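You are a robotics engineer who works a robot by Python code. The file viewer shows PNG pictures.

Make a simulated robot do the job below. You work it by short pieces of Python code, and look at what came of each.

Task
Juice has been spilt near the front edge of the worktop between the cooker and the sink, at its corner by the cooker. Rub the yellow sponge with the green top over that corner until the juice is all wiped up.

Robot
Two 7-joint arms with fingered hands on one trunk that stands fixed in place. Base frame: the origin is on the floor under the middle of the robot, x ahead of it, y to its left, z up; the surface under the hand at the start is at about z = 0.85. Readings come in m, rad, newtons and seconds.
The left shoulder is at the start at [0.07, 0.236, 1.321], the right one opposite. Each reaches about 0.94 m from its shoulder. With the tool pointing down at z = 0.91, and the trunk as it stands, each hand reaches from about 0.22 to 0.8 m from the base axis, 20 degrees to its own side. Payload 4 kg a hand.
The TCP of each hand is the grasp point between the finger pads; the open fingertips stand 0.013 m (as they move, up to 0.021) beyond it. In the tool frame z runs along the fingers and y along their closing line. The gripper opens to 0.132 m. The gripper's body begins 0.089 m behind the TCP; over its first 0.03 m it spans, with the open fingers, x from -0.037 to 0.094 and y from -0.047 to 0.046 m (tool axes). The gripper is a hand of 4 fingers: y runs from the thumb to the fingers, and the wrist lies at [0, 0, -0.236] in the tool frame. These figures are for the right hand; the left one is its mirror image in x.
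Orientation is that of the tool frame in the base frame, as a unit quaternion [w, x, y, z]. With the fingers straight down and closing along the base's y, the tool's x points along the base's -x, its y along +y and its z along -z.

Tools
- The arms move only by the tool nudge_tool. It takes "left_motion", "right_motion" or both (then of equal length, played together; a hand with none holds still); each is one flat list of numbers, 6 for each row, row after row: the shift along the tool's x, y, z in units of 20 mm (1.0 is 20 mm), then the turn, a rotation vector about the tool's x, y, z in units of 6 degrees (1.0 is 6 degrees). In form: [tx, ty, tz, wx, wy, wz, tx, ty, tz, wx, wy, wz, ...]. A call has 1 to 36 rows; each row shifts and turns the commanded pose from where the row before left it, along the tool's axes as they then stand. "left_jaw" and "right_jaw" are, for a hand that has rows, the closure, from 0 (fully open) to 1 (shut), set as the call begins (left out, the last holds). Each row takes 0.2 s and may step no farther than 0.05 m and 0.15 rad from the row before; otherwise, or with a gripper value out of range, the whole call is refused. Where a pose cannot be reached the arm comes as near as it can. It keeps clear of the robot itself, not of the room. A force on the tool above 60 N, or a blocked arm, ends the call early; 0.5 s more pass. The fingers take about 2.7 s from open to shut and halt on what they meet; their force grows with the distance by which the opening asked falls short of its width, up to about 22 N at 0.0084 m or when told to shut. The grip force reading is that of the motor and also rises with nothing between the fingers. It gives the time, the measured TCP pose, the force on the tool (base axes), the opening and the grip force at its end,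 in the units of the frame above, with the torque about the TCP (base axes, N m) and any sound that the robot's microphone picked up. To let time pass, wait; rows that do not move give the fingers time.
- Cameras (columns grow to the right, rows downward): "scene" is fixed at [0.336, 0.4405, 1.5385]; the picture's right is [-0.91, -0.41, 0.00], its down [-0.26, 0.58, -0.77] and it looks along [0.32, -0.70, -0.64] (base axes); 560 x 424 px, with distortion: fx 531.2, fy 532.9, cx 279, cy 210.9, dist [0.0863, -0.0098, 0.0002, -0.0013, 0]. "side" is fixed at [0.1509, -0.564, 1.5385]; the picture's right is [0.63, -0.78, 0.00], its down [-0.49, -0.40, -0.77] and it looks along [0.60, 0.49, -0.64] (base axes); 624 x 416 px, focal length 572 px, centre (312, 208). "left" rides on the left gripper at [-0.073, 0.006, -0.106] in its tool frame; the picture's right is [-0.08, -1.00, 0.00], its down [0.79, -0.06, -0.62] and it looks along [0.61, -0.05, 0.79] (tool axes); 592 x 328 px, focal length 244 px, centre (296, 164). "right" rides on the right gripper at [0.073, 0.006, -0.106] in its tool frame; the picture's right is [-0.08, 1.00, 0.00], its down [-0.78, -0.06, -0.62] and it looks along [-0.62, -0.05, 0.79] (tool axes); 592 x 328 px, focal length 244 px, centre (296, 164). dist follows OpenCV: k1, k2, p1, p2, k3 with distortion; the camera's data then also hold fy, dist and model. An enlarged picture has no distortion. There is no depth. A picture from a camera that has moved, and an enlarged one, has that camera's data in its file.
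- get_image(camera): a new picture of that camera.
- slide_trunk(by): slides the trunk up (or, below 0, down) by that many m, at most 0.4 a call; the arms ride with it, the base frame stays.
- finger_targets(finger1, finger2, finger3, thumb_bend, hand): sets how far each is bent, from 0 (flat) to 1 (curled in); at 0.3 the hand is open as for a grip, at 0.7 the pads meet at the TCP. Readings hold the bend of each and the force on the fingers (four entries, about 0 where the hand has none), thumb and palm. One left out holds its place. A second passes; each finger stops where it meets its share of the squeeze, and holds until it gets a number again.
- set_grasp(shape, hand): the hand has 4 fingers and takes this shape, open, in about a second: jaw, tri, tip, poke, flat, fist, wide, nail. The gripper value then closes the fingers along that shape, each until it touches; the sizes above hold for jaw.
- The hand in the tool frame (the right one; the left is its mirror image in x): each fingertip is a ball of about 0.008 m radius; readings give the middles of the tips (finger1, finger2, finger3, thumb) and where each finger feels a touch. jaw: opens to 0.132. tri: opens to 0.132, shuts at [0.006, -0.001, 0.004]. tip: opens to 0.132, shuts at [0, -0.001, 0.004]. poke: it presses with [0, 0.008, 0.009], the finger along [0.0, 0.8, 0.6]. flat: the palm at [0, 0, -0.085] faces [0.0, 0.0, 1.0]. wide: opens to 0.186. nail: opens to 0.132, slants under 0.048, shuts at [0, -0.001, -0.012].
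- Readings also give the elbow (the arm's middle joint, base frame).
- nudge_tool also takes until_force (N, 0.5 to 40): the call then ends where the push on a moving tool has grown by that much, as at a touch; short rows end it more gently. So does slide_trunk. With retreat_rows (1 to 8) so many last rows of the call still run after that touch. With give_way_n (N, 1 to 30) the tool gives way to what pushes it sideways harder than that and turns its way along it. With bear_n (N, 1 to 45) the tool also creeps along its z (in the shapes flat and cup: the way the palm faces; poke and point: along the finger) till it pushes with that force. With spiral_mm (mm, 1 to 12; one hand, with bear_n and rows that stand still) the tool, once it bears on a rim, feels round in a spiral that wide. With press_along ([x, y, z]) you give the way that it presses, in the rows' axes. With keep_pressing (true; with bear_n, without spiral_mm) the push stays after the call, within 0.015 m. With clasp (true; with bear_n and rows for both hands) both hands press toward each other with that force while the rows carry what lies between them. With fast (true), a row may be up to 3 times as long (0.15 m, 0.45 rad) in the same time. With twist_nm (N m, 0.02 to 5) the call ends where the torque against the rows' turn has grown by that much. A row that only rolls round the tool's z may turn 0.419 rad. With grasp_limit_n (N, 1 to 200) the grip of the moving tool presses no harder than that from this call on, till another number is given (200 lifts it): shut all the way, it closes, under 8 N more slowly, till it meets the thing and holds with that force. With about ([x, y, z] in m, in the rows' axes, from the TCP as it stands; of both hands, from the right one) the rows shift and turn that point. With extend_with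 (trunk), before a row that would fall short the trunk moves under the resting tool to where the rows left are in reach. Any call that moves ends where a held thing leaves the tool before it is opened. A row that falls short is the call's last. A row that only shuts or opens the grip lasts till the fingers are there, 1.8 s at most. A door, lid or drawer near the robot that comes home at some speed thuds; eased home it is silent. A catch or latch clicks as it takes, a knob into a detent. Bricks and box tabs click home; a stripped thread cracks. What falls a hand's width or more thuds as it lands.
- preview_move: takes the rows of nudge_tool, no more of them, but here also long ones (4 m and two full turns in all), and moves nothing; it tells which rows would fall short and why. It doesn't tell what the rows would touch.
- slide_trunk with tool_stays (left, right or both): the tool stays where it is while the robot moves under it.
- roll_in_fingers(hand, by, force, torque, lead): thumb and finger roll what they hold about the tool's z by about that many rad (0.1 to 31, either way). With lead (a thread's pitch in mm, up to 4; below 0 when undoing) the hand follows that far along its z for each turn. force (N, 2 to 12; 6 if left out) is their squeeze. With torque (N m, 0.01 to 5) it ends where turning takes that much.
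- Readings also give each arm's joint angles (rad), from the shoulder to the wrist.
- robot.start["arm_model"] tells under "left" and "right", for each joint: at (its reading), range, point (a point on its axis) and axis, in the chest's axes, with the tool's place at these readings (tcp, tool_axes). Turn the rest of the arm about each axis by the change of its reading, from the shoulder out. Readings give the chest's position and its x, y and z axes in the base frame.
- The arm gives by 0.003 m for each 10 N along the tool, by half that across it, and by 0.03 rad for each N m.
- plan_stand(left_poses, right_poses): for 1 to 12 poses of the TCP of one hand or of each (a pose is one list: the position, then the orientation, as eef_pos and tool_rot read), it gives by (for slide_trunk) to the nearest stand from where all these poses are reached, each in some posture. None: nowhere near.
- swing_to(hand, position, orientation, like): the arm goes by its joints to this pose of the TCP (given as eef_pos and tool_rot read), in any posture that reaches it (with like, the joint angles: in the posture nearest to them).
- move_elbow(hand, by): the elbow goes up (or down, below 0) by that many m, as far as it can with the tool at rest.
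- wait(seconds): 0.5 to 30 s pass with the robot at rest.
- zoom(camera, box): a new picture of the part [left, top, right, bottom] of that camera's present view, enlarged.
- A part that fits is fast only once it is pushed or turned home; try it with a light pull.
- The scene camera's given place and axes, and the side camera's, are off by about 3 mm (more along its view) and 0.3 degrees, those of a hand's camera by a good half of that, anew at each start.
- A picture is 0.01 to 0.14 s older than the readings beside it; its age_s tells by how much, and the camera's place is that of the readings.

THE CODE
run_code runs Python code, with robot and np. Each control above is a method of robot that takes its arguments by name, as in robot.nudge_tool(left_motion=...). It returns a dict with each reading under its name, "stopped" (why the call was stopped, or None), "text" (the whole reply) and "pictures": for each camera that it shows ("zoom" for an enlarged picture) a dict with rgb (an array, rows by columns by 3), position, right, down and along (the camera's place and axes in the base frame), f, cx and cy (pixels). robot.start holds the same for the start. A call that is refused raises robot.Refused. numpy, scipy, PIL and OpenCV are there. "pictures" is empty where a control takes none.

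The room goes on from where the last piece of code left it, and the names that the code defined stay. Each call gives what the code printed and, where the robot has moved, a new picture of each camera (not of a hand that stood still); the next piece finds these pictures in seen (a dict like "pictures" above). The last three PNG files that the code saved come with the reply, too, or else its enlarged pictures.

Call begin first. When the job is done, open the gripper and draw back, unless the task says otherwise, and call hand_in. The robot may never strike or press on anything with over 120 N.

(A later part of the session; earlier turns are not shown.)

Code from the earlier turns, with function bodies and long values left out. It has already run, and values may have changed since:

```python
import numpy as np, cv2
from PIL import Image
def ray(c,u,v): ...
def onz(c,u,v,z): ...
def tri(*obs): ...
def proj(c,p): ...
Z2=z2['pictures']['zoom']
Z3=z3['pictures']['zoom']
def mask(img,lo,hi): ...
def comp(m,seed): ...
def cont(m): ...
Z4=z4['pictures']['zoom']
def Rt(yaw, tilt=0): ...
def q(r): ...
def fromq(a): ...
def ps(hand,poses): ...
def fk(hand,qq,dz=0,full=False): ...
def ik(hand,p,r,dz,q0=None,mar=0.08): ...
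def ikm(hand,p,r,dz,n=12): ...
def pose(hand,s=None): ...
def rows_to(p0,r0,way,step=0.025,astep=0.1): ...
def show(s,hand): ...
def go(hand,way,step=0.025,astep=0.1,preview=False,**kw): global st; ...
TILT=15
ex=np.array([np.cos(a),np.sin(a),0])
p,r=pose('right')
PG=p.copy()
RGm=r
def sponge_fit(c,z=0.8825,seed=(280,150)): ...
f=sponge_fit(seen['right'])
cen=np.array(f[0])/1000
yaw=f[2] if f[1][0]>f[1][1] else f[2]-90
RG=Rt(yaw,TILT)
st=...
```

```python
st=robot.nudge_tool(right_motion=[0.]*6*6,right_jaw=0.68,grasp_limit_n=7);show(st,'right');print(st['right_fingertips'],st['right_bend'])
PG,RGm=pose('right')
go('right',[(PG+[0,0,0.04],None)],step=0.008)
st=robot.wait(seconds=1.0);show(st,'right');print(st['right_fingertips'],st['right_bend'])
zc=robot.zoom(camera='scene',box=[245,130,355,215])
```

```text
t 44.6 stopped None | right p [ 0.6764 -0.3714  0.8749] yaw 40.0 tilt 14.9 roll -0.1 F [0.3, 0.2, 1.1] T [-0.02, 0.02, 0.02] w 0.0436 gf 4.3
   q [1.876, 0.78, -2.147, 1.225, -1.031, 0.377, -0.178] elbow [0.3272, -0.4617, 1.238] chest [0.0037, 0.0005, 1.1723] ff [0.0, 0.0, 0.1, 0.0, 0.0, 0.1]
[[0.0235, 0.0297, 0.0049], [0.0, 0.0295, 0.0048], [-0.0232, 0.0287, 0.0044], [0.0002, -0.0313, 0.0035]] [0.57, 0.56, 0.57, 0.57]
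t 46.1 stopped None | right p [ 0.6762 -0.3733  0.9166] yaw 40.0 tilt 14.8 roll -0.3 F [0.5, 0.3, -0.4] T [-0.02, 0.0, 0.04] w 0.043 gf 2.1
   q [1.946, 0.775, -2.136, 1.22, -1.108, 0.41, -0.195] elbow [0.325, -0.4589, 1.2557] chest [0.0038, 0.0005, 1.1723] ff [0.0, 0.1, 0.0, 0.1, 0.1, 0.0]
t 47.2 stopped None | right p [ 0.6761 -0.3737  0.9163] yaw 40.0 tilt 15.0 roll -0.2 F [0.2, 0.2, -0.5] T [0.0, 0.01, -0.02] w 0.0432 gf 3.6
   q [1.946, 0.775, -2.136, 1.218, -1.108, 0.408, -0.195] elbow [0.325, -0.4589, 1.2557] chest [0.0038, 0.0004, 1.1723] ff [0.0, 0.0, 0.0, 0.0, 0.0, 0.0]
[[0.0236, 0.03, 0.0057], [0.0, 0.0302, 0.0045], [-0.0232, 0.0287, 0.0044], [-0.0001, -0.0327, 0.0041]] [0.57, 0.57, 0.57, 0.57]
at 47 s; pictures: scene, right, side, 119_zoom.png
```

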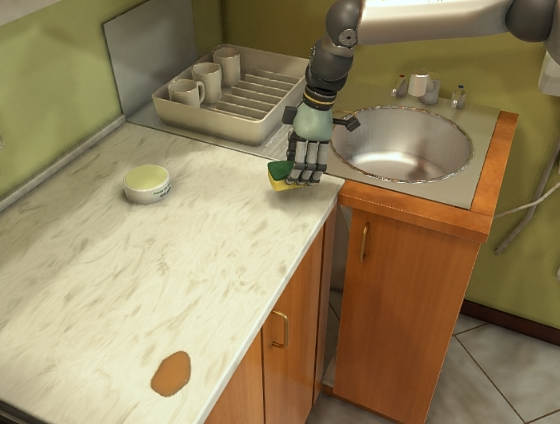

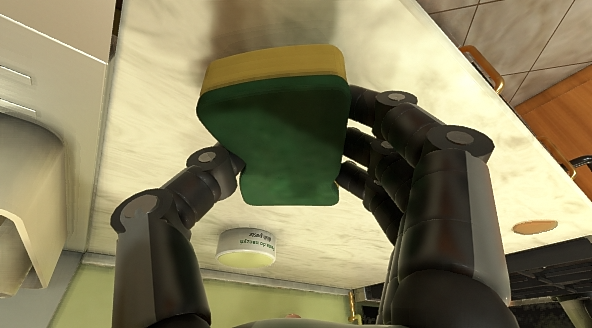

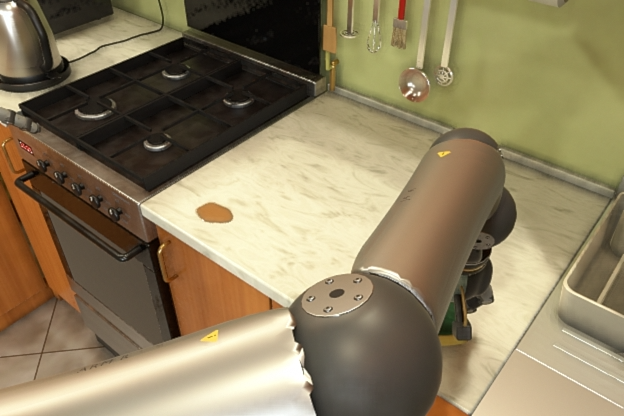

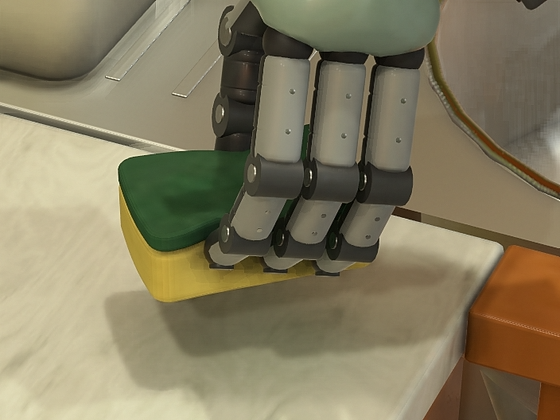

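```python
st=robot.nudge_tool(right_motion=[0.]*6*4,right_jaw=0.71,grasp_limit_n=7);show(st,'right')
RW=Rt(38,TILT)
way=[((0.672,-0.2,0.925),RW),((0.672,-0.02,0.92),RW)]
go('right',way,step=0.02,preview=True)
go('right',way,step=0.02)
zc=robot.zoom(camera='scene',box=[120,250,300,410])
```

```text
t 48.2 stopped None | right p [ 0.6761 -0.3737  0.9163] yaw 40.0 tilt 15.0 roll -0.2 F [0.0, -0.8, -0.2] T [-0.03, -0.01, -0.03] w 0.0417 gf 6.8
   q [1.946, 0.775, -2.136, 1.22, -1.108, 0.408, -0.195] elbow [0.325, -0.4589, 1.2557] chest [0.0038, 0.0004, 1.1723] ff [0.0, 0.0, 0.0, 0.0, 0.0, 0.1]
every row is in reach
right fingertips at the last pose, as now bent (base frame): [[0.64, -0.008, 0.906], [0.657, 0.006, 0.913], [0.675, 0.02, 0.919], [0.693, -0.041, 0.915]]
t 52.9 stopped None | right p [ 0.6729 -0.0182  0.9201] yaw 37.8 tilt 14.9 roll -0.4 F [0.3, -0.2, 0.1] T [-0.01, 0.01, -0.02] w 0.0417 gf 6.6
   q [1.85, 0.19, -1.913, 1.239, -1.136, 0.239, 0.447] elbow [0.4073, -0.2701, 1.2601] chest [0.0053, 0.0006, 1.1736] ff [0.0, 0.1, 0.0, 0.0, 0.0, 0.1]
at 53 s; pictures: scene, right, side, 124_zoom.png
```

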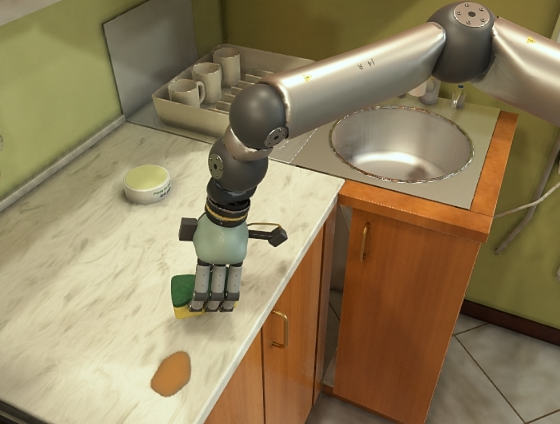

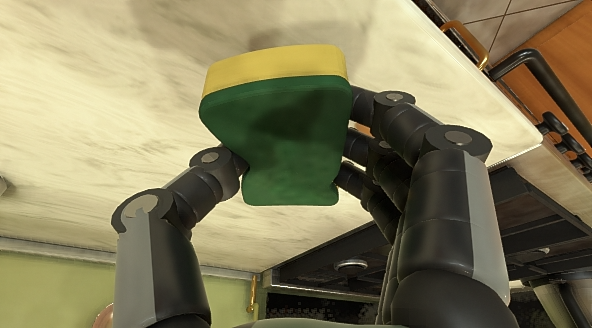

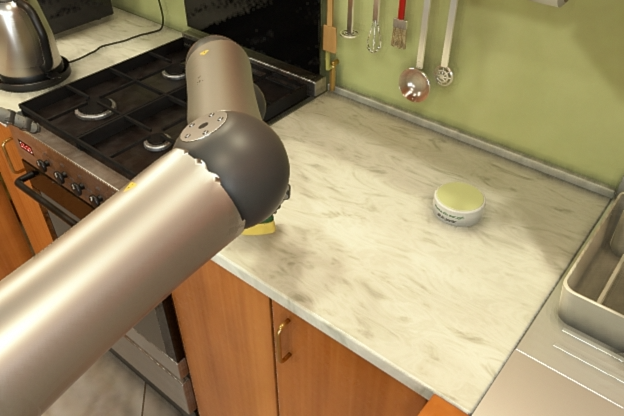

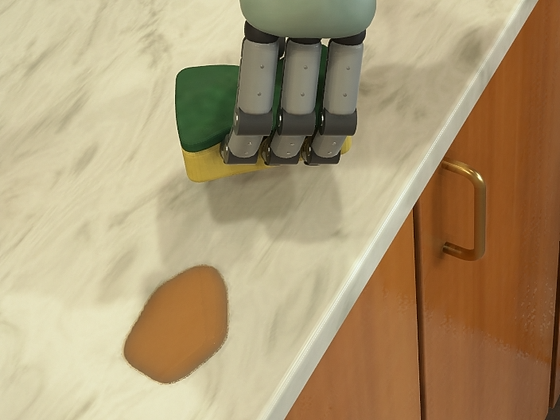

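```python
def rel(ds,step=0.02,still=0,**kw):
    global st
    p,r=pose('right');way=[];pp=p.copy()
    for d in ds: pp=pp+np.array(d,float);way.append((pp,None))
    rows=rows_to(p,r,way,step)+[0.]*6*still
    st=robot.nudge_tool(right_motion=rows,**kw);return st
rel([(0,0,-0.038)],step=0.01,until_force=4);show(st,'right')
for i in range(7):
    rel([(0,0,-0.002)],still=4)
    print(st['right_eef_pos'],st.get('right_mean force'),st['right_torque'],st['right_finger forces'],st['right_width'],st['stopped'])
    if st['right_mean force'][2]>4: break
zc=robot.zoom(camera='scene',box=[140,270,280,380])
```

```text
t 54.8 stopped None | right p [ 0.6741 -0.0182  0.8805] yaw 37.8 tilt 14.9 roll -0.4 F [-0.6, 0.0, 0.4] T [0.01, 0.01, -0.01] w 0.0417 gf 7.0
   q [1.784, 0.188, -1.93, 1.232, -1.091, 0.188, 0.44] elbow [0.411, -0.2723, 1.2327] chest [0.0054, 0.0005, 1.1736] ff [0.0, 0.0, 0.0, 0.0, 0.1, 0.0]
[0.674, -0.0187, 0.8778] [-0.29, -0.05, -0.03] [0.01, -0.02, -0.01] [0.0, 0.0, 0.0, 0.0, 0.0, 0.0] 0.0417 None
[0.6736, -0.019, 0.8755] [0.07, 0.43, 0.41] [0.05, -0.01, 0.0] [0.0, 0.0, 0.0, 0.0, 0.0, 0.0] 0.0417 None
[0.6753, -0.0178, 0.8742] [-0.4, -0.14, 0.93] [-0.02, 0.01, 0.02] [0.1, 0.1, 0.0, 0.0, 0.0, 0.1] 0.0417 None
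[0.6731, -0.0171, 0.8736] [0.15, -0.04, 2.08] [0.01, 0.0, 0.01] [0.0, 0.0, 0.0, 0.0, 0.0, 0.0] 0.0417 None
[0.6726, -0.0158, 0.8722] [0.15, -0.44, 3.09] [0.0, -0.01, -0.01] [0.1, 0.0, 0.0, 0.0, 0.0, 0.0] 0.0417 None
[0.6744, -0.0176, 0.8712] [-0.63, -0.2, 5.12] [0.03, 0.09, 0.0] [1.5, 0.0, 0.0, 0.1, 0.1, 0.0] 0.0417 None
at 61 s; pictures: scene, right, side, 133_zoom.png
```

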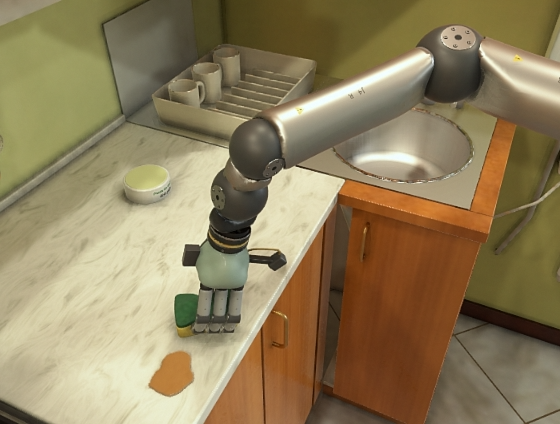

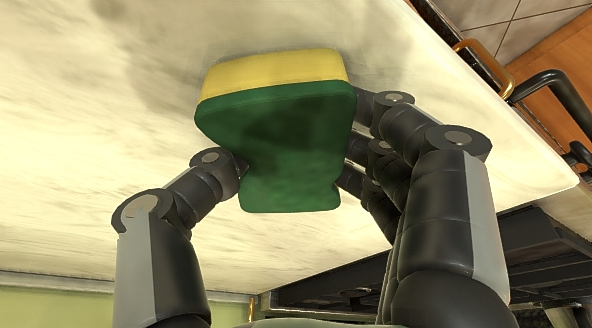

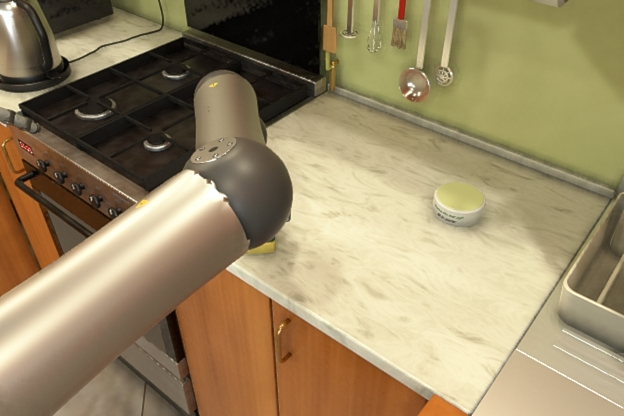

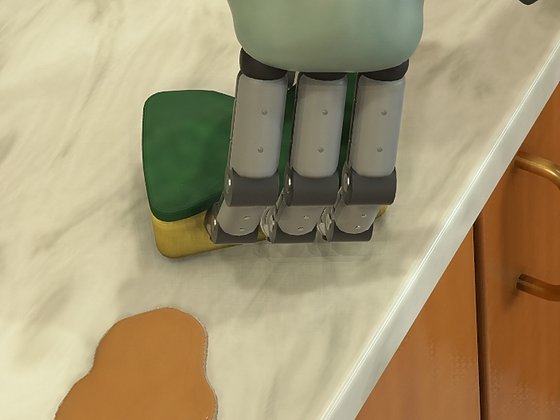

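```python
rel([(0,0,0.0018)],still=3);print(st['right_eef_pos'],st.get('right_mean force'),st['right_finger forces'])
def wipe(pts,step=0.008,n=3.0):
    global st
    p,r=pose('right')
    way=[((x,y,p[2]),None) for x,y in pts]
    rows=rows_to(p,r,way,step)
    st=robot.nudge_tool(right_motion=rows,bear_n=n,press_along=[float(a) for a in r.inv().apply([0,0,-1.])])
    show(st,'right');return st
wipe([(0.672,0.04)],step=0.006)
print(st['text'][:300])
zc=robot.zoom(camera='scene',box=[110,300,270,420])
```

```text
[0.6747, -0.0178, 0.8716] [-0.1, -0.14, 3.22] [0.0, 0.0, 0.0, 0.1, 0.1, 0.0]
t 64.7 stopped None | right p [0.6708 0.0394 0.8716] yaw 37.8 tilt 14.9 roll -0.4 F [0.3, -2.0, 2.8] T [0.02, -0.04, -0.01] w 0.0416 gf 7.0
   q [1.749, 0.038, -1.916, 1.105, -1.103, 0.188, 0.468] elbow [0.4146, -0.2207, 1.2241] chest [0.004, 0.002, 1.1745] ff [0.0, 0.0, 0.1, 0.0, 0.1, 0.0]
time_s: 64.7
left_eef_pos: [0.4761, 0.436, 0.9981]
left_tool_rot: [0.292, -0.296, 0.903, 0.104]
left_contact_force: [-0.6, 0.3, 0.7]
left_torque: [0.01, 0.0, 0.02]
left_width: 0.1319
left_finger_force: 0.0
left_shape: jaw
left_bend: [0.3, 0.3, 0.3, 0.3]
left_finger forces: [0.0, 0.1, 0.0, 0.1, 0.0,
at 65 s; pictures: scene, right, side, 137_zoom.png
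```

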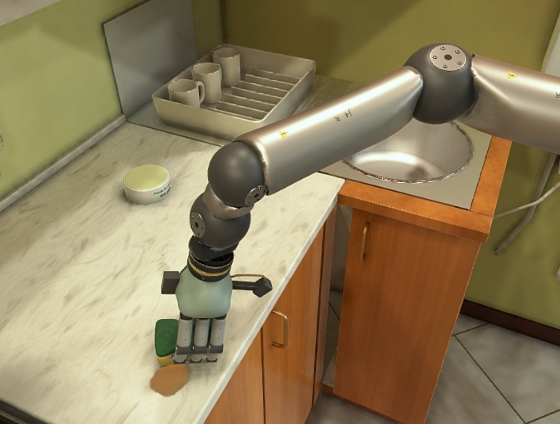

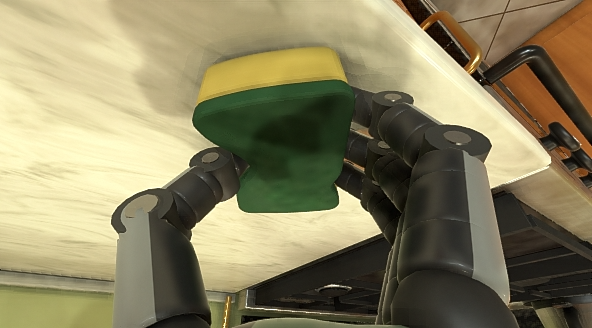

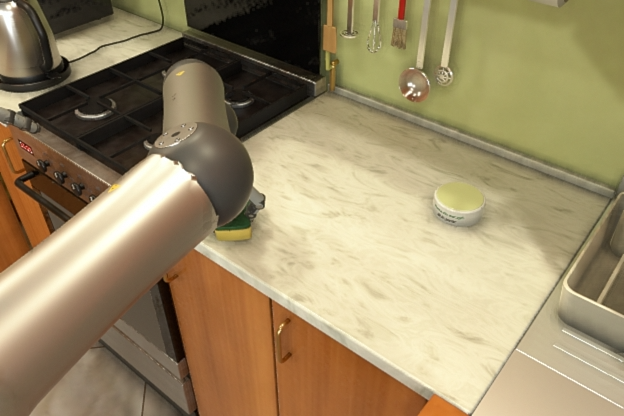

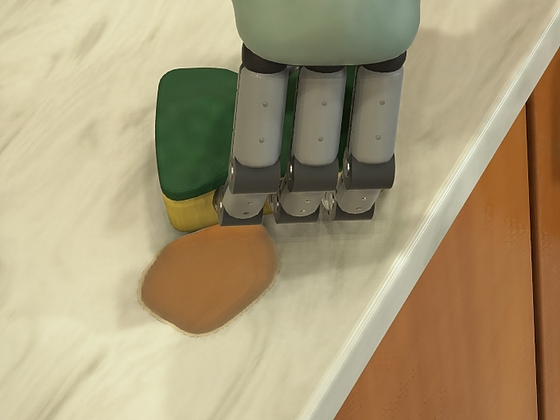

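```python
wipe([(0.668,0.07)],step=0.004)
zc=robot.zoom(camera='scene',box=[110,304,270,424])
```

```text
t 66.7 stopped None | right p [0.6691 0.0686 0.8704] yaw 37.8 tilt 14.9 roll -0.4 F [0.4, -2.1, 3.2] T [0.0, -0.04, -0.02] w 0.0416 gf 6.7
   q [1.738, -0.044, -1.913, 1.028, -1.112, 0.201, 0.478] elbow [0.4131, -0.1894, 1.2235] chest [0.004, 0.0021, 1.1745] ff [0.0, 0.1, 0.0, 0.0, 0.1, 0.0]
at 67 s; pictures: scene, right, side, 140_zoom.png
```

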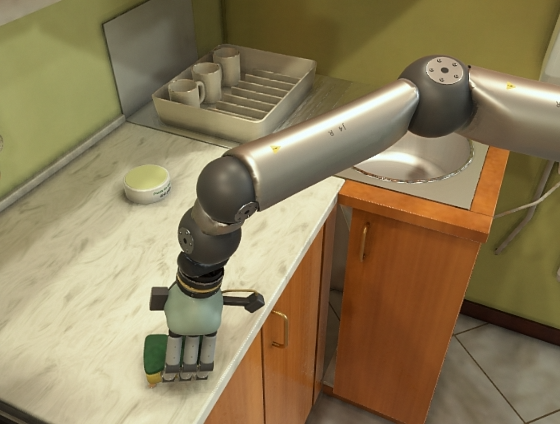

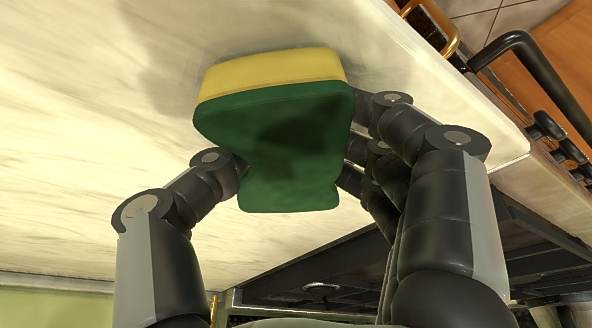

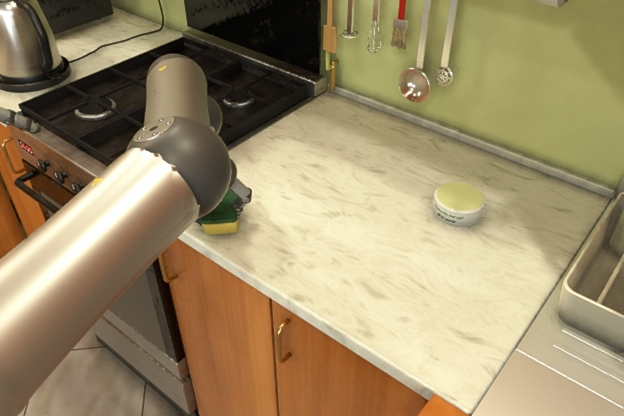

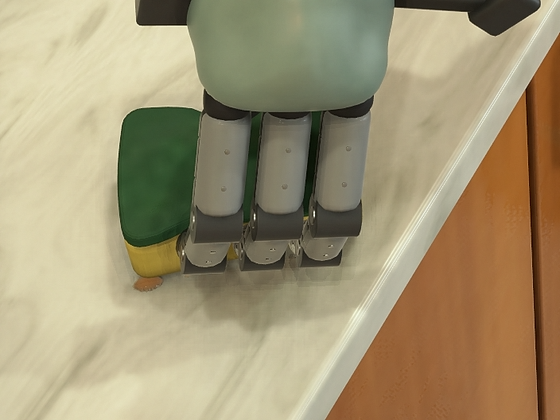

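```python
wipe([(0.674,0.10),(0.674,0.125)],step=0.004)
wipe([(0.684,0.115),(0.684,0.04),(0.660,0.04)],step=0.005)
wipe([(0.658,0.125),(0.672,0.125)],step=0.005)
wipe([(0.672,0.03)],step=0.005)
rel([(0,0,0.04)],step=0.01);show(st,'right')
rel([(0,-0.10,0.01)],step=0.02);show(st,'right')
zc=robot.zoom(camera='scene',box=[90,294,263,424])
```

```text
t 70.2 stopped None | right p [0.6733 0.1255 0.8727] yaw 37.9 tilt 15.0 roll -0.3 F [0.5, -1.9, 2.7] T [-0.01, -0.01, 0.03] w 0.0416 gf 6.9
   q [1.714, -0.251, -1.957, 0.75, -1.124, 0.29, 0.44] elbow [0.3982, -0.1184, 1.2079] chest [0.0027, 0.003, 1.1728] ff [0.1, 0.0, 0.0, 0.0, 0.1, 0.1]
t 75.1 stopped None | right p [0.6592 0.0407 0.8716] yaw 37.8 tilt 15.0 roll -0.4 F [1.2, 0.1, 3.2] T [0.01, -0.02, -0.01] w 0.0417 gf 7.1
   q [1.735, 0.068, -1.869, 1.168, -1.131, 0.136, 0.485] elbow [0.4171, -0.2286, 1.2199] chest [0.0049, 0.0012, 1.1744] ff [0.0, 0.0, 0.0, 0.1, 0.1, 0.0]
t 79.5 stopped None | right p [0.6706 0.1268 0.8713] yaw 38.0 tilt 14.9 roll -0.3 F [-1.7, -0.1, 3.1] T [-0.02, 0.04, 0.0] w 0.0416 gf 6.7
   q [1.702, -0.244, -1.918, 0.752, -1.145, 0.258, 0.421] elbow [0.3996, -0.1223, 1.2051] chest [0.0035, 0.0018, 1.1739] ff [0.0, 0.0, 0.0, 0.1, 0.0, 0.0]
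t 83.9 stopped None | right p [0.6731 0.0303 0.8728] yaw 38.0 tilt 15.1 roll -0.3 F [-0.7, 2.2, 3.0] T [0.03, 0.02, -0.01] w 0.0416 gf 6.9
   q [1.717, 0.072, -1.855, 1.103, -1.141, 0.145, 0.419] elbow [0.414, -0.2293, 1.2136] chest [0.0042, 0.003, 1.1736] ff [0.1, 0.1, 0.0, 0.0, 0.1, 0.0]
t 85.1 stopped None | right p [0.6736 0.0279 0.9095] yaw 38.0 tilt 14.9 roll -0.4 F [0.5, -0.4, 0.6] T [-0.02, 0.02, -0.01] w 0.0416 gf 6.9
   q [1.777, 0.079, -1.824, 1.11, -1.201, 0.18, 0.419] elbow [0.4105, -0.2286, 1.2378] chest [0.0045, 0.0029, 1.1735] ff [0.0, 0.0, 0.1, 0.0, 0.0, 0.0]
t 86.8 stopped None | right p [ 0.6719 -0.0695  0.9197] yaw 38.0 tilt 14.9 roll -0.4 F [1.1, -0.4, -0.4] T [0.02, 0.02, 0.04] w 0.0416 gf 6.4
   q [1.796, 0.33, -1.808, 1.299, -1.216, 0.157, 0.344] elbow [0.403, -0.319, 1.2434] chest [0.0053, 0.0004, 1.1734] ff [0.0, 0.0, 0.1, 0.0, 0.1, 0.1]
at 87 s; pictures: scene, right, side, 148_zoom.png
```

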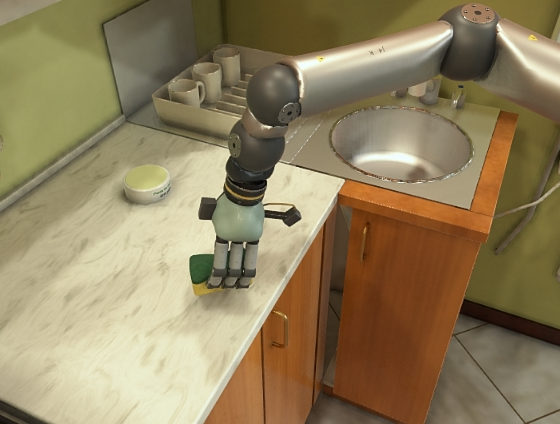

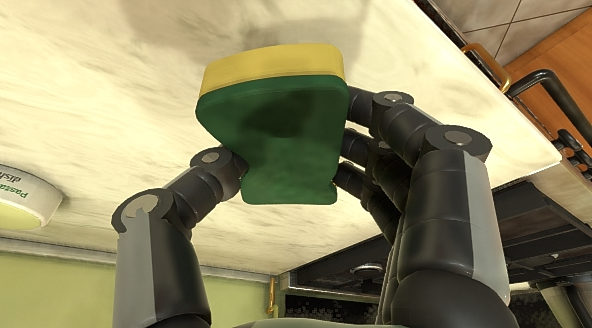

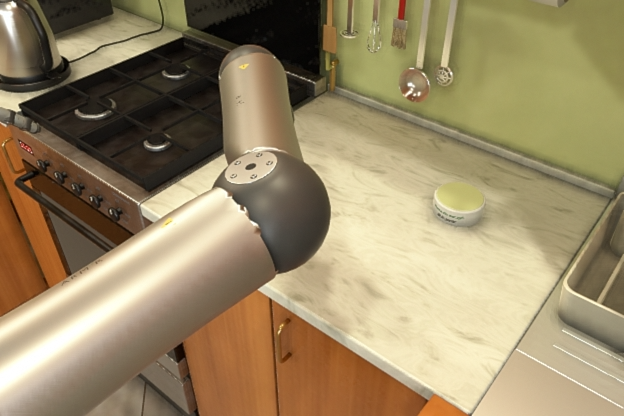

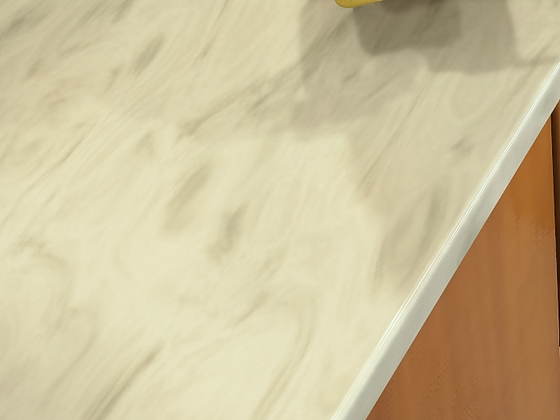

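```python
go('right',[((0.669,-0.361,0.925),Rt(40.6,TILT))],step=0.02)
a=robot.zoom(camera='side',box=[130,160,280,270])['pictures']['zoom']
b=robot.zoom(camera='scene',box=[120,330,240,420])['pictures']['zoom']
Image.fromarray(np.hstack([Z2['rgb'],a['rgb']])).save('side_cmp.png')
Image.fromarray(np.hstack([Z4['rgb'],b['rgb']])).save('scene_cmp.png')
def sat(im):
    im=cv2.GaussianBlur(im.astype(np.float32),(0,0),1.5);s=(im[...,0]-im[...,2])/(im[...,0]+1);md=np.median(s)
    return np.clip((s-md)*1500+100,0,255).astype(np.uint8)
Image.fromarray(np.hstack([sat(a['rgb']),sat(b['rgb'])[:416]])).save('sat.png')
```

```text
t 90.9 stopped None | right p [ 0.6682 -0.3648  0.9242] yaw 40.5 tilt 14.9 roll 0.3 F [0.3, -0.5, 0.4] T [0.02, -0.03, -0.01] w 0.0416 gf 6.1
   q [1.888, 0.81, -1.969, 1.229, -1.229, 0.337, -0.243] elbow [0.3216, -0.4657, 1.24] chest [0.004, -0.0005, 1.1714] ff [0.0, 0.1, 0.1, 0.0, 0.0, 0.0]
at 91 s; pictures: scene, right, side, side_cmp.png, scene_cmp.png, sat.png
```

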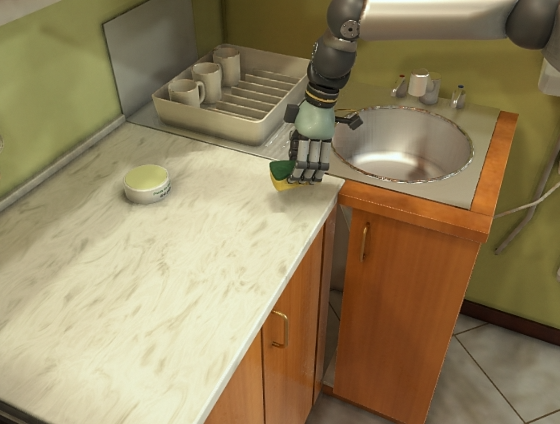

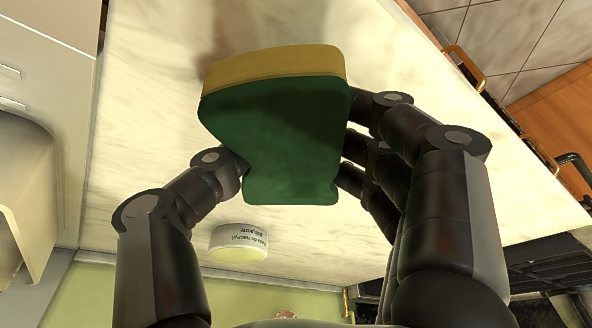

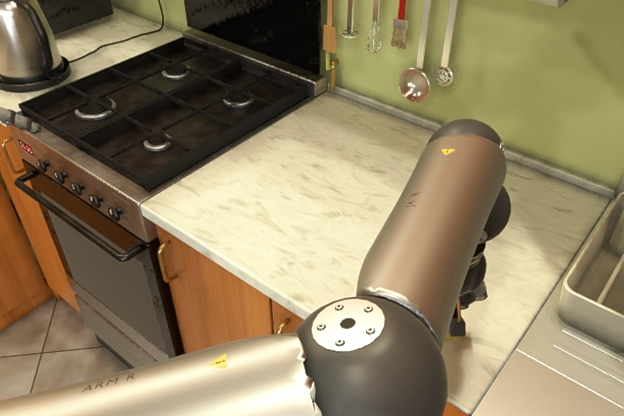

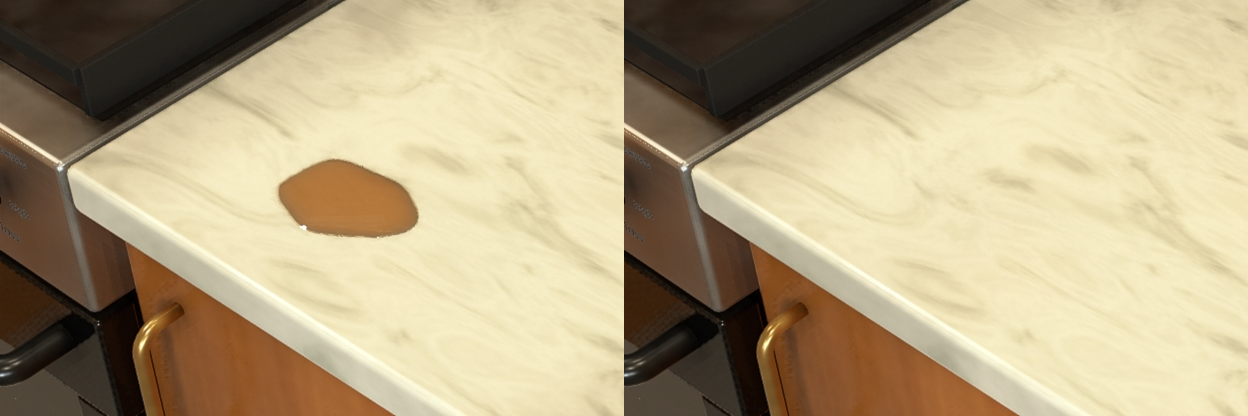

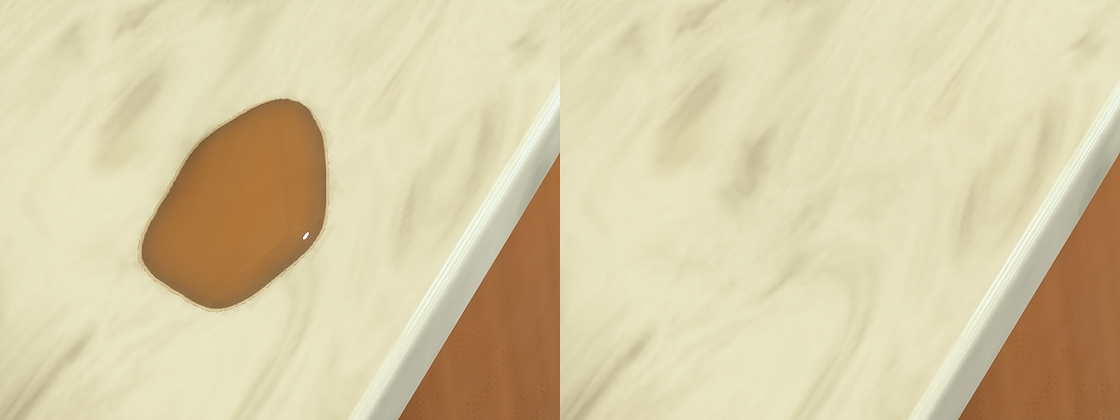

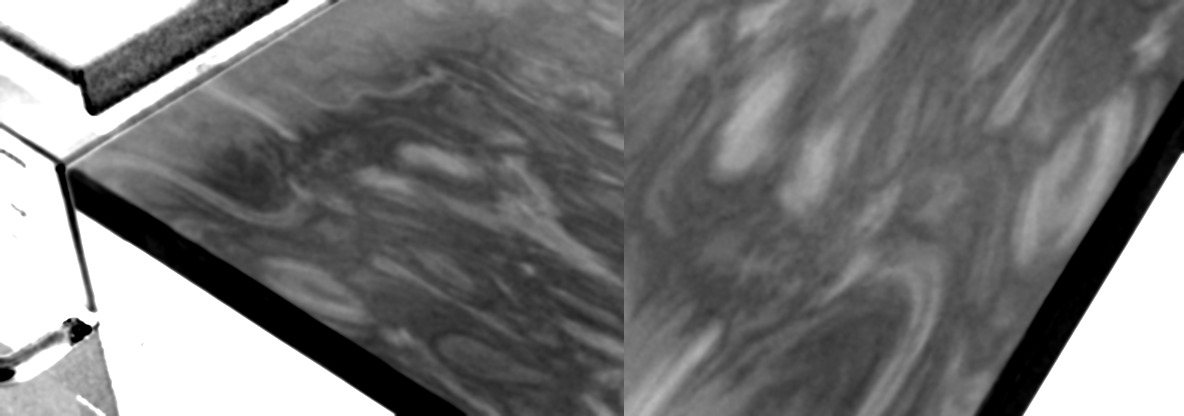

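```python
go('right',[((0.6705,-0.3618,0.89),Rt(40.6,TILT))],step=0.01)
go('right',[((0.6705,-0.3618,0.8755),Rt(40.6,TILT))],step=0.004,until_force=2.5)
st=robot.nudge_tool(right_motion=[0.]*6*6,right_jaw=0.5);show(st,'right')
st=robot.nudge_tool(right_motion=[0.]*6*6,right_jaw=0.2);show(st,'right')
rel([(0,0,0.07)],step=0.012);show(st,'right')
print(sponge_fit(seen['right'],seed=(285,90)))
go('right',[((0.57,-0.36,1.05),Rt(30,15))],right_jaw=0.0)
st=robot.wait(seconds=2)
a=robot.zoom(camera='scene',box=[240,150,360,240])['pictures']['zoom']
b=robot.zoom(camera='side',box=[130,160,280,270])['pictures']['zoom']
Image.fromarray(np.hstack([Z3['rgb'],a['rgb']])).save('sponge_cmp.png')
Image.fromarray(b['rgb']).save('corner.png')
print(sponge_fit(a,0.886,(270,180)),sponge_fit(Z3,0.886,(270,180)))
```

```text
t 92.1 stopped None | right p [ 0.6726 -0.36    0.8883] yaw 40.6 tilt 15.0 roll -0.2 F [0.4, 0.6, 0.5] T [0.01, -0.02, 0.0] w 0.0416 gf 7.3
   q [1.834, 0.806, -1.993, 1.243, -1.143, 0.307, -0.218] elbow [0.323, -0.4646, 1.2247] chest [0.0043, -0.0003, 1.1728] ff [0.1, 0.0, 0.1, 0.0, 0.0, 0.0]
t 93.3 stopped None | right p [ 0.67   -0.3628  0.8763] yaw 40.6 tilt 15.0 roll -0.1 F [-0.7, -0.4, 0.3] T [0.03, -0.01, -0.01] w 0.0416 gf 6.8
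   q [1.812, 0.815, -1.991, 1.25, -1.122, 0.295, -0.216] elbow [0.3271, -0.4711, 1.2247] chest [0.0042, -0.0003, 1.1728] ff [0.0, 0.0, 0.1, 0.0, 0.0, 0.1]
t 95.3 stopped None | right p [ 0.6701 -0.3627  0.8767] yaw 40.6 tilt 15.0 roll -0.2 F [-0.6, 0.5, -0.2] T [-0.02, 0.0, 0.0] w 0.0669 gf 0.0
   q [1.813, 0.815, -1.991, 1.25, -1.124, 0.295, -0.216] elbow [0.3271, -0.4711, 1.2247] chest [0.0042, -0.0002, 1.1728] ff [0.0, 0.0, 0.0, 0.0, 0.0, 0.0]
t 97.7 stopped None | right p [ 0.6701 -0.3627  0.8767] yaw 40.6 tilt 15.0 roll -0.2 F [0.2, 1.4, -0.4] T [-0.02, 0.0, -0.01] w 0.1061 gf 0.0
   q [1.813, 0.815, -1.991, 1.25, -1.124, 0.295, -0.216] elbow [0.3271, -0.4711, 1.2247] chest [0.0042, -0.0002, 1.1728] ff [0.0, 0.0, 0.0, 0.0, 0.0, 0.0]
t 99.4 stopped None | right p [ 0.6693 -0.3607  0.9482] yaw 40.6 tilt 15.0 roll -0.2 F [0.2, -0.7, 0.4] T [0.02, -0.05, 0.04] w 0.1061 gf 0.1
   q [1.93, 0.805, -1.963, 1.237, -1.262, 0.342, -0.236] elbow [0.3188, -0.4648, 1.255] chest [0.0041, -0.0001, 1.1727] ff [0.0, 0.0, 0.0, 0.1, 0.0, 0.1]
((725.9459838867188, -334.7328186035156), (160.85020446777344, 100.93832397460938), 39.707725524902344)
t 101.1 stopped None | right p [ 0.5698 -0.3618  1.0508] yaw 29.8 tilt 14.8 roll 0.1 F [0.2, -0.5, -0.9] T [0.01, 0.04, -0.02] w 0.1318 gf 0.0
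   q [2.389, 0.979, -2.176, 1.688, -1.349, 0.408, 0.155] elbow [0.2304, -0.5102, 1.3183] chest [0.0038, 0.0001, 1.1733] ff [0.0, 0.0, 0.0, 0.0, 0.0, 0.0]
((665.7112426757812, -355.88873291015625), (96.06269836425781, 71.70403289794922), 41.1107292175293) ((664.5995483398438, -355.5727844238281), (96.02241516113281, 71.74689483642578), 40.55001449584961)
at 103 s; pictures: scene, right, side, sponge_cmp.png, corner.png
```

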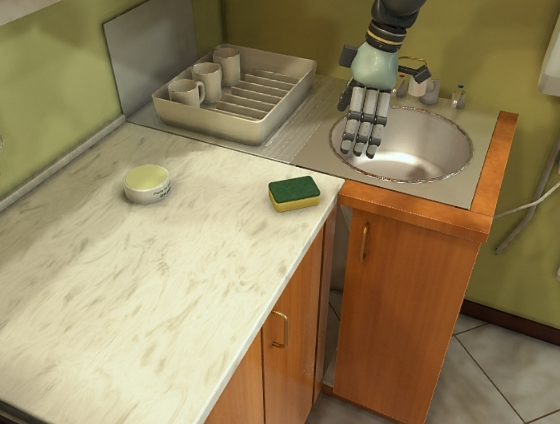

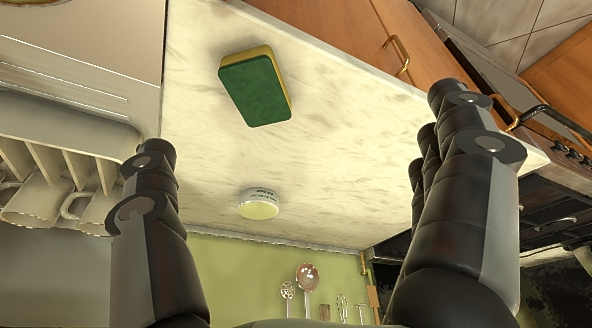

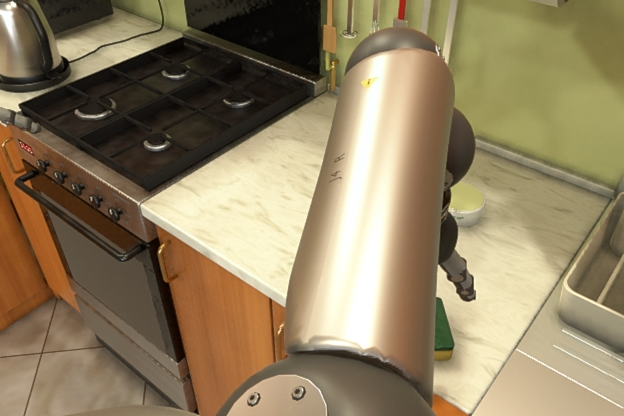

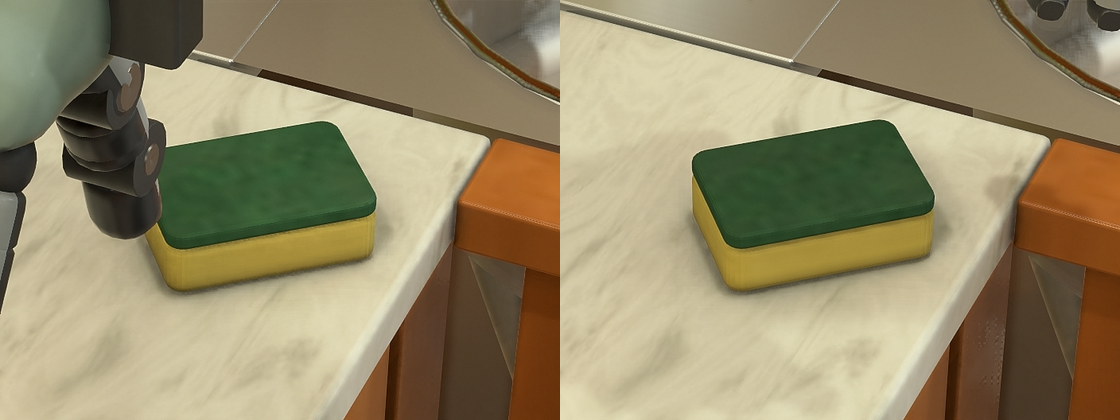

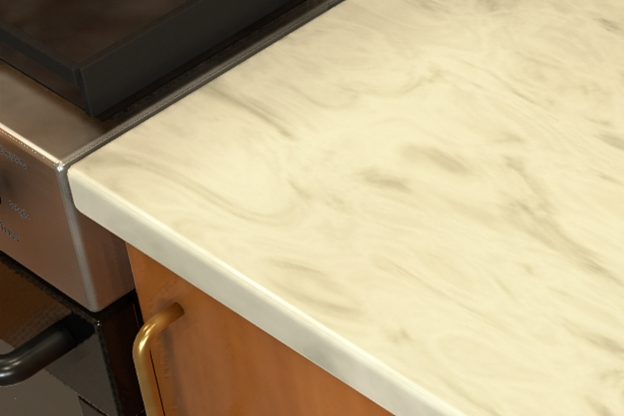

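Request:
hand_in()

```text
Handed in.
```

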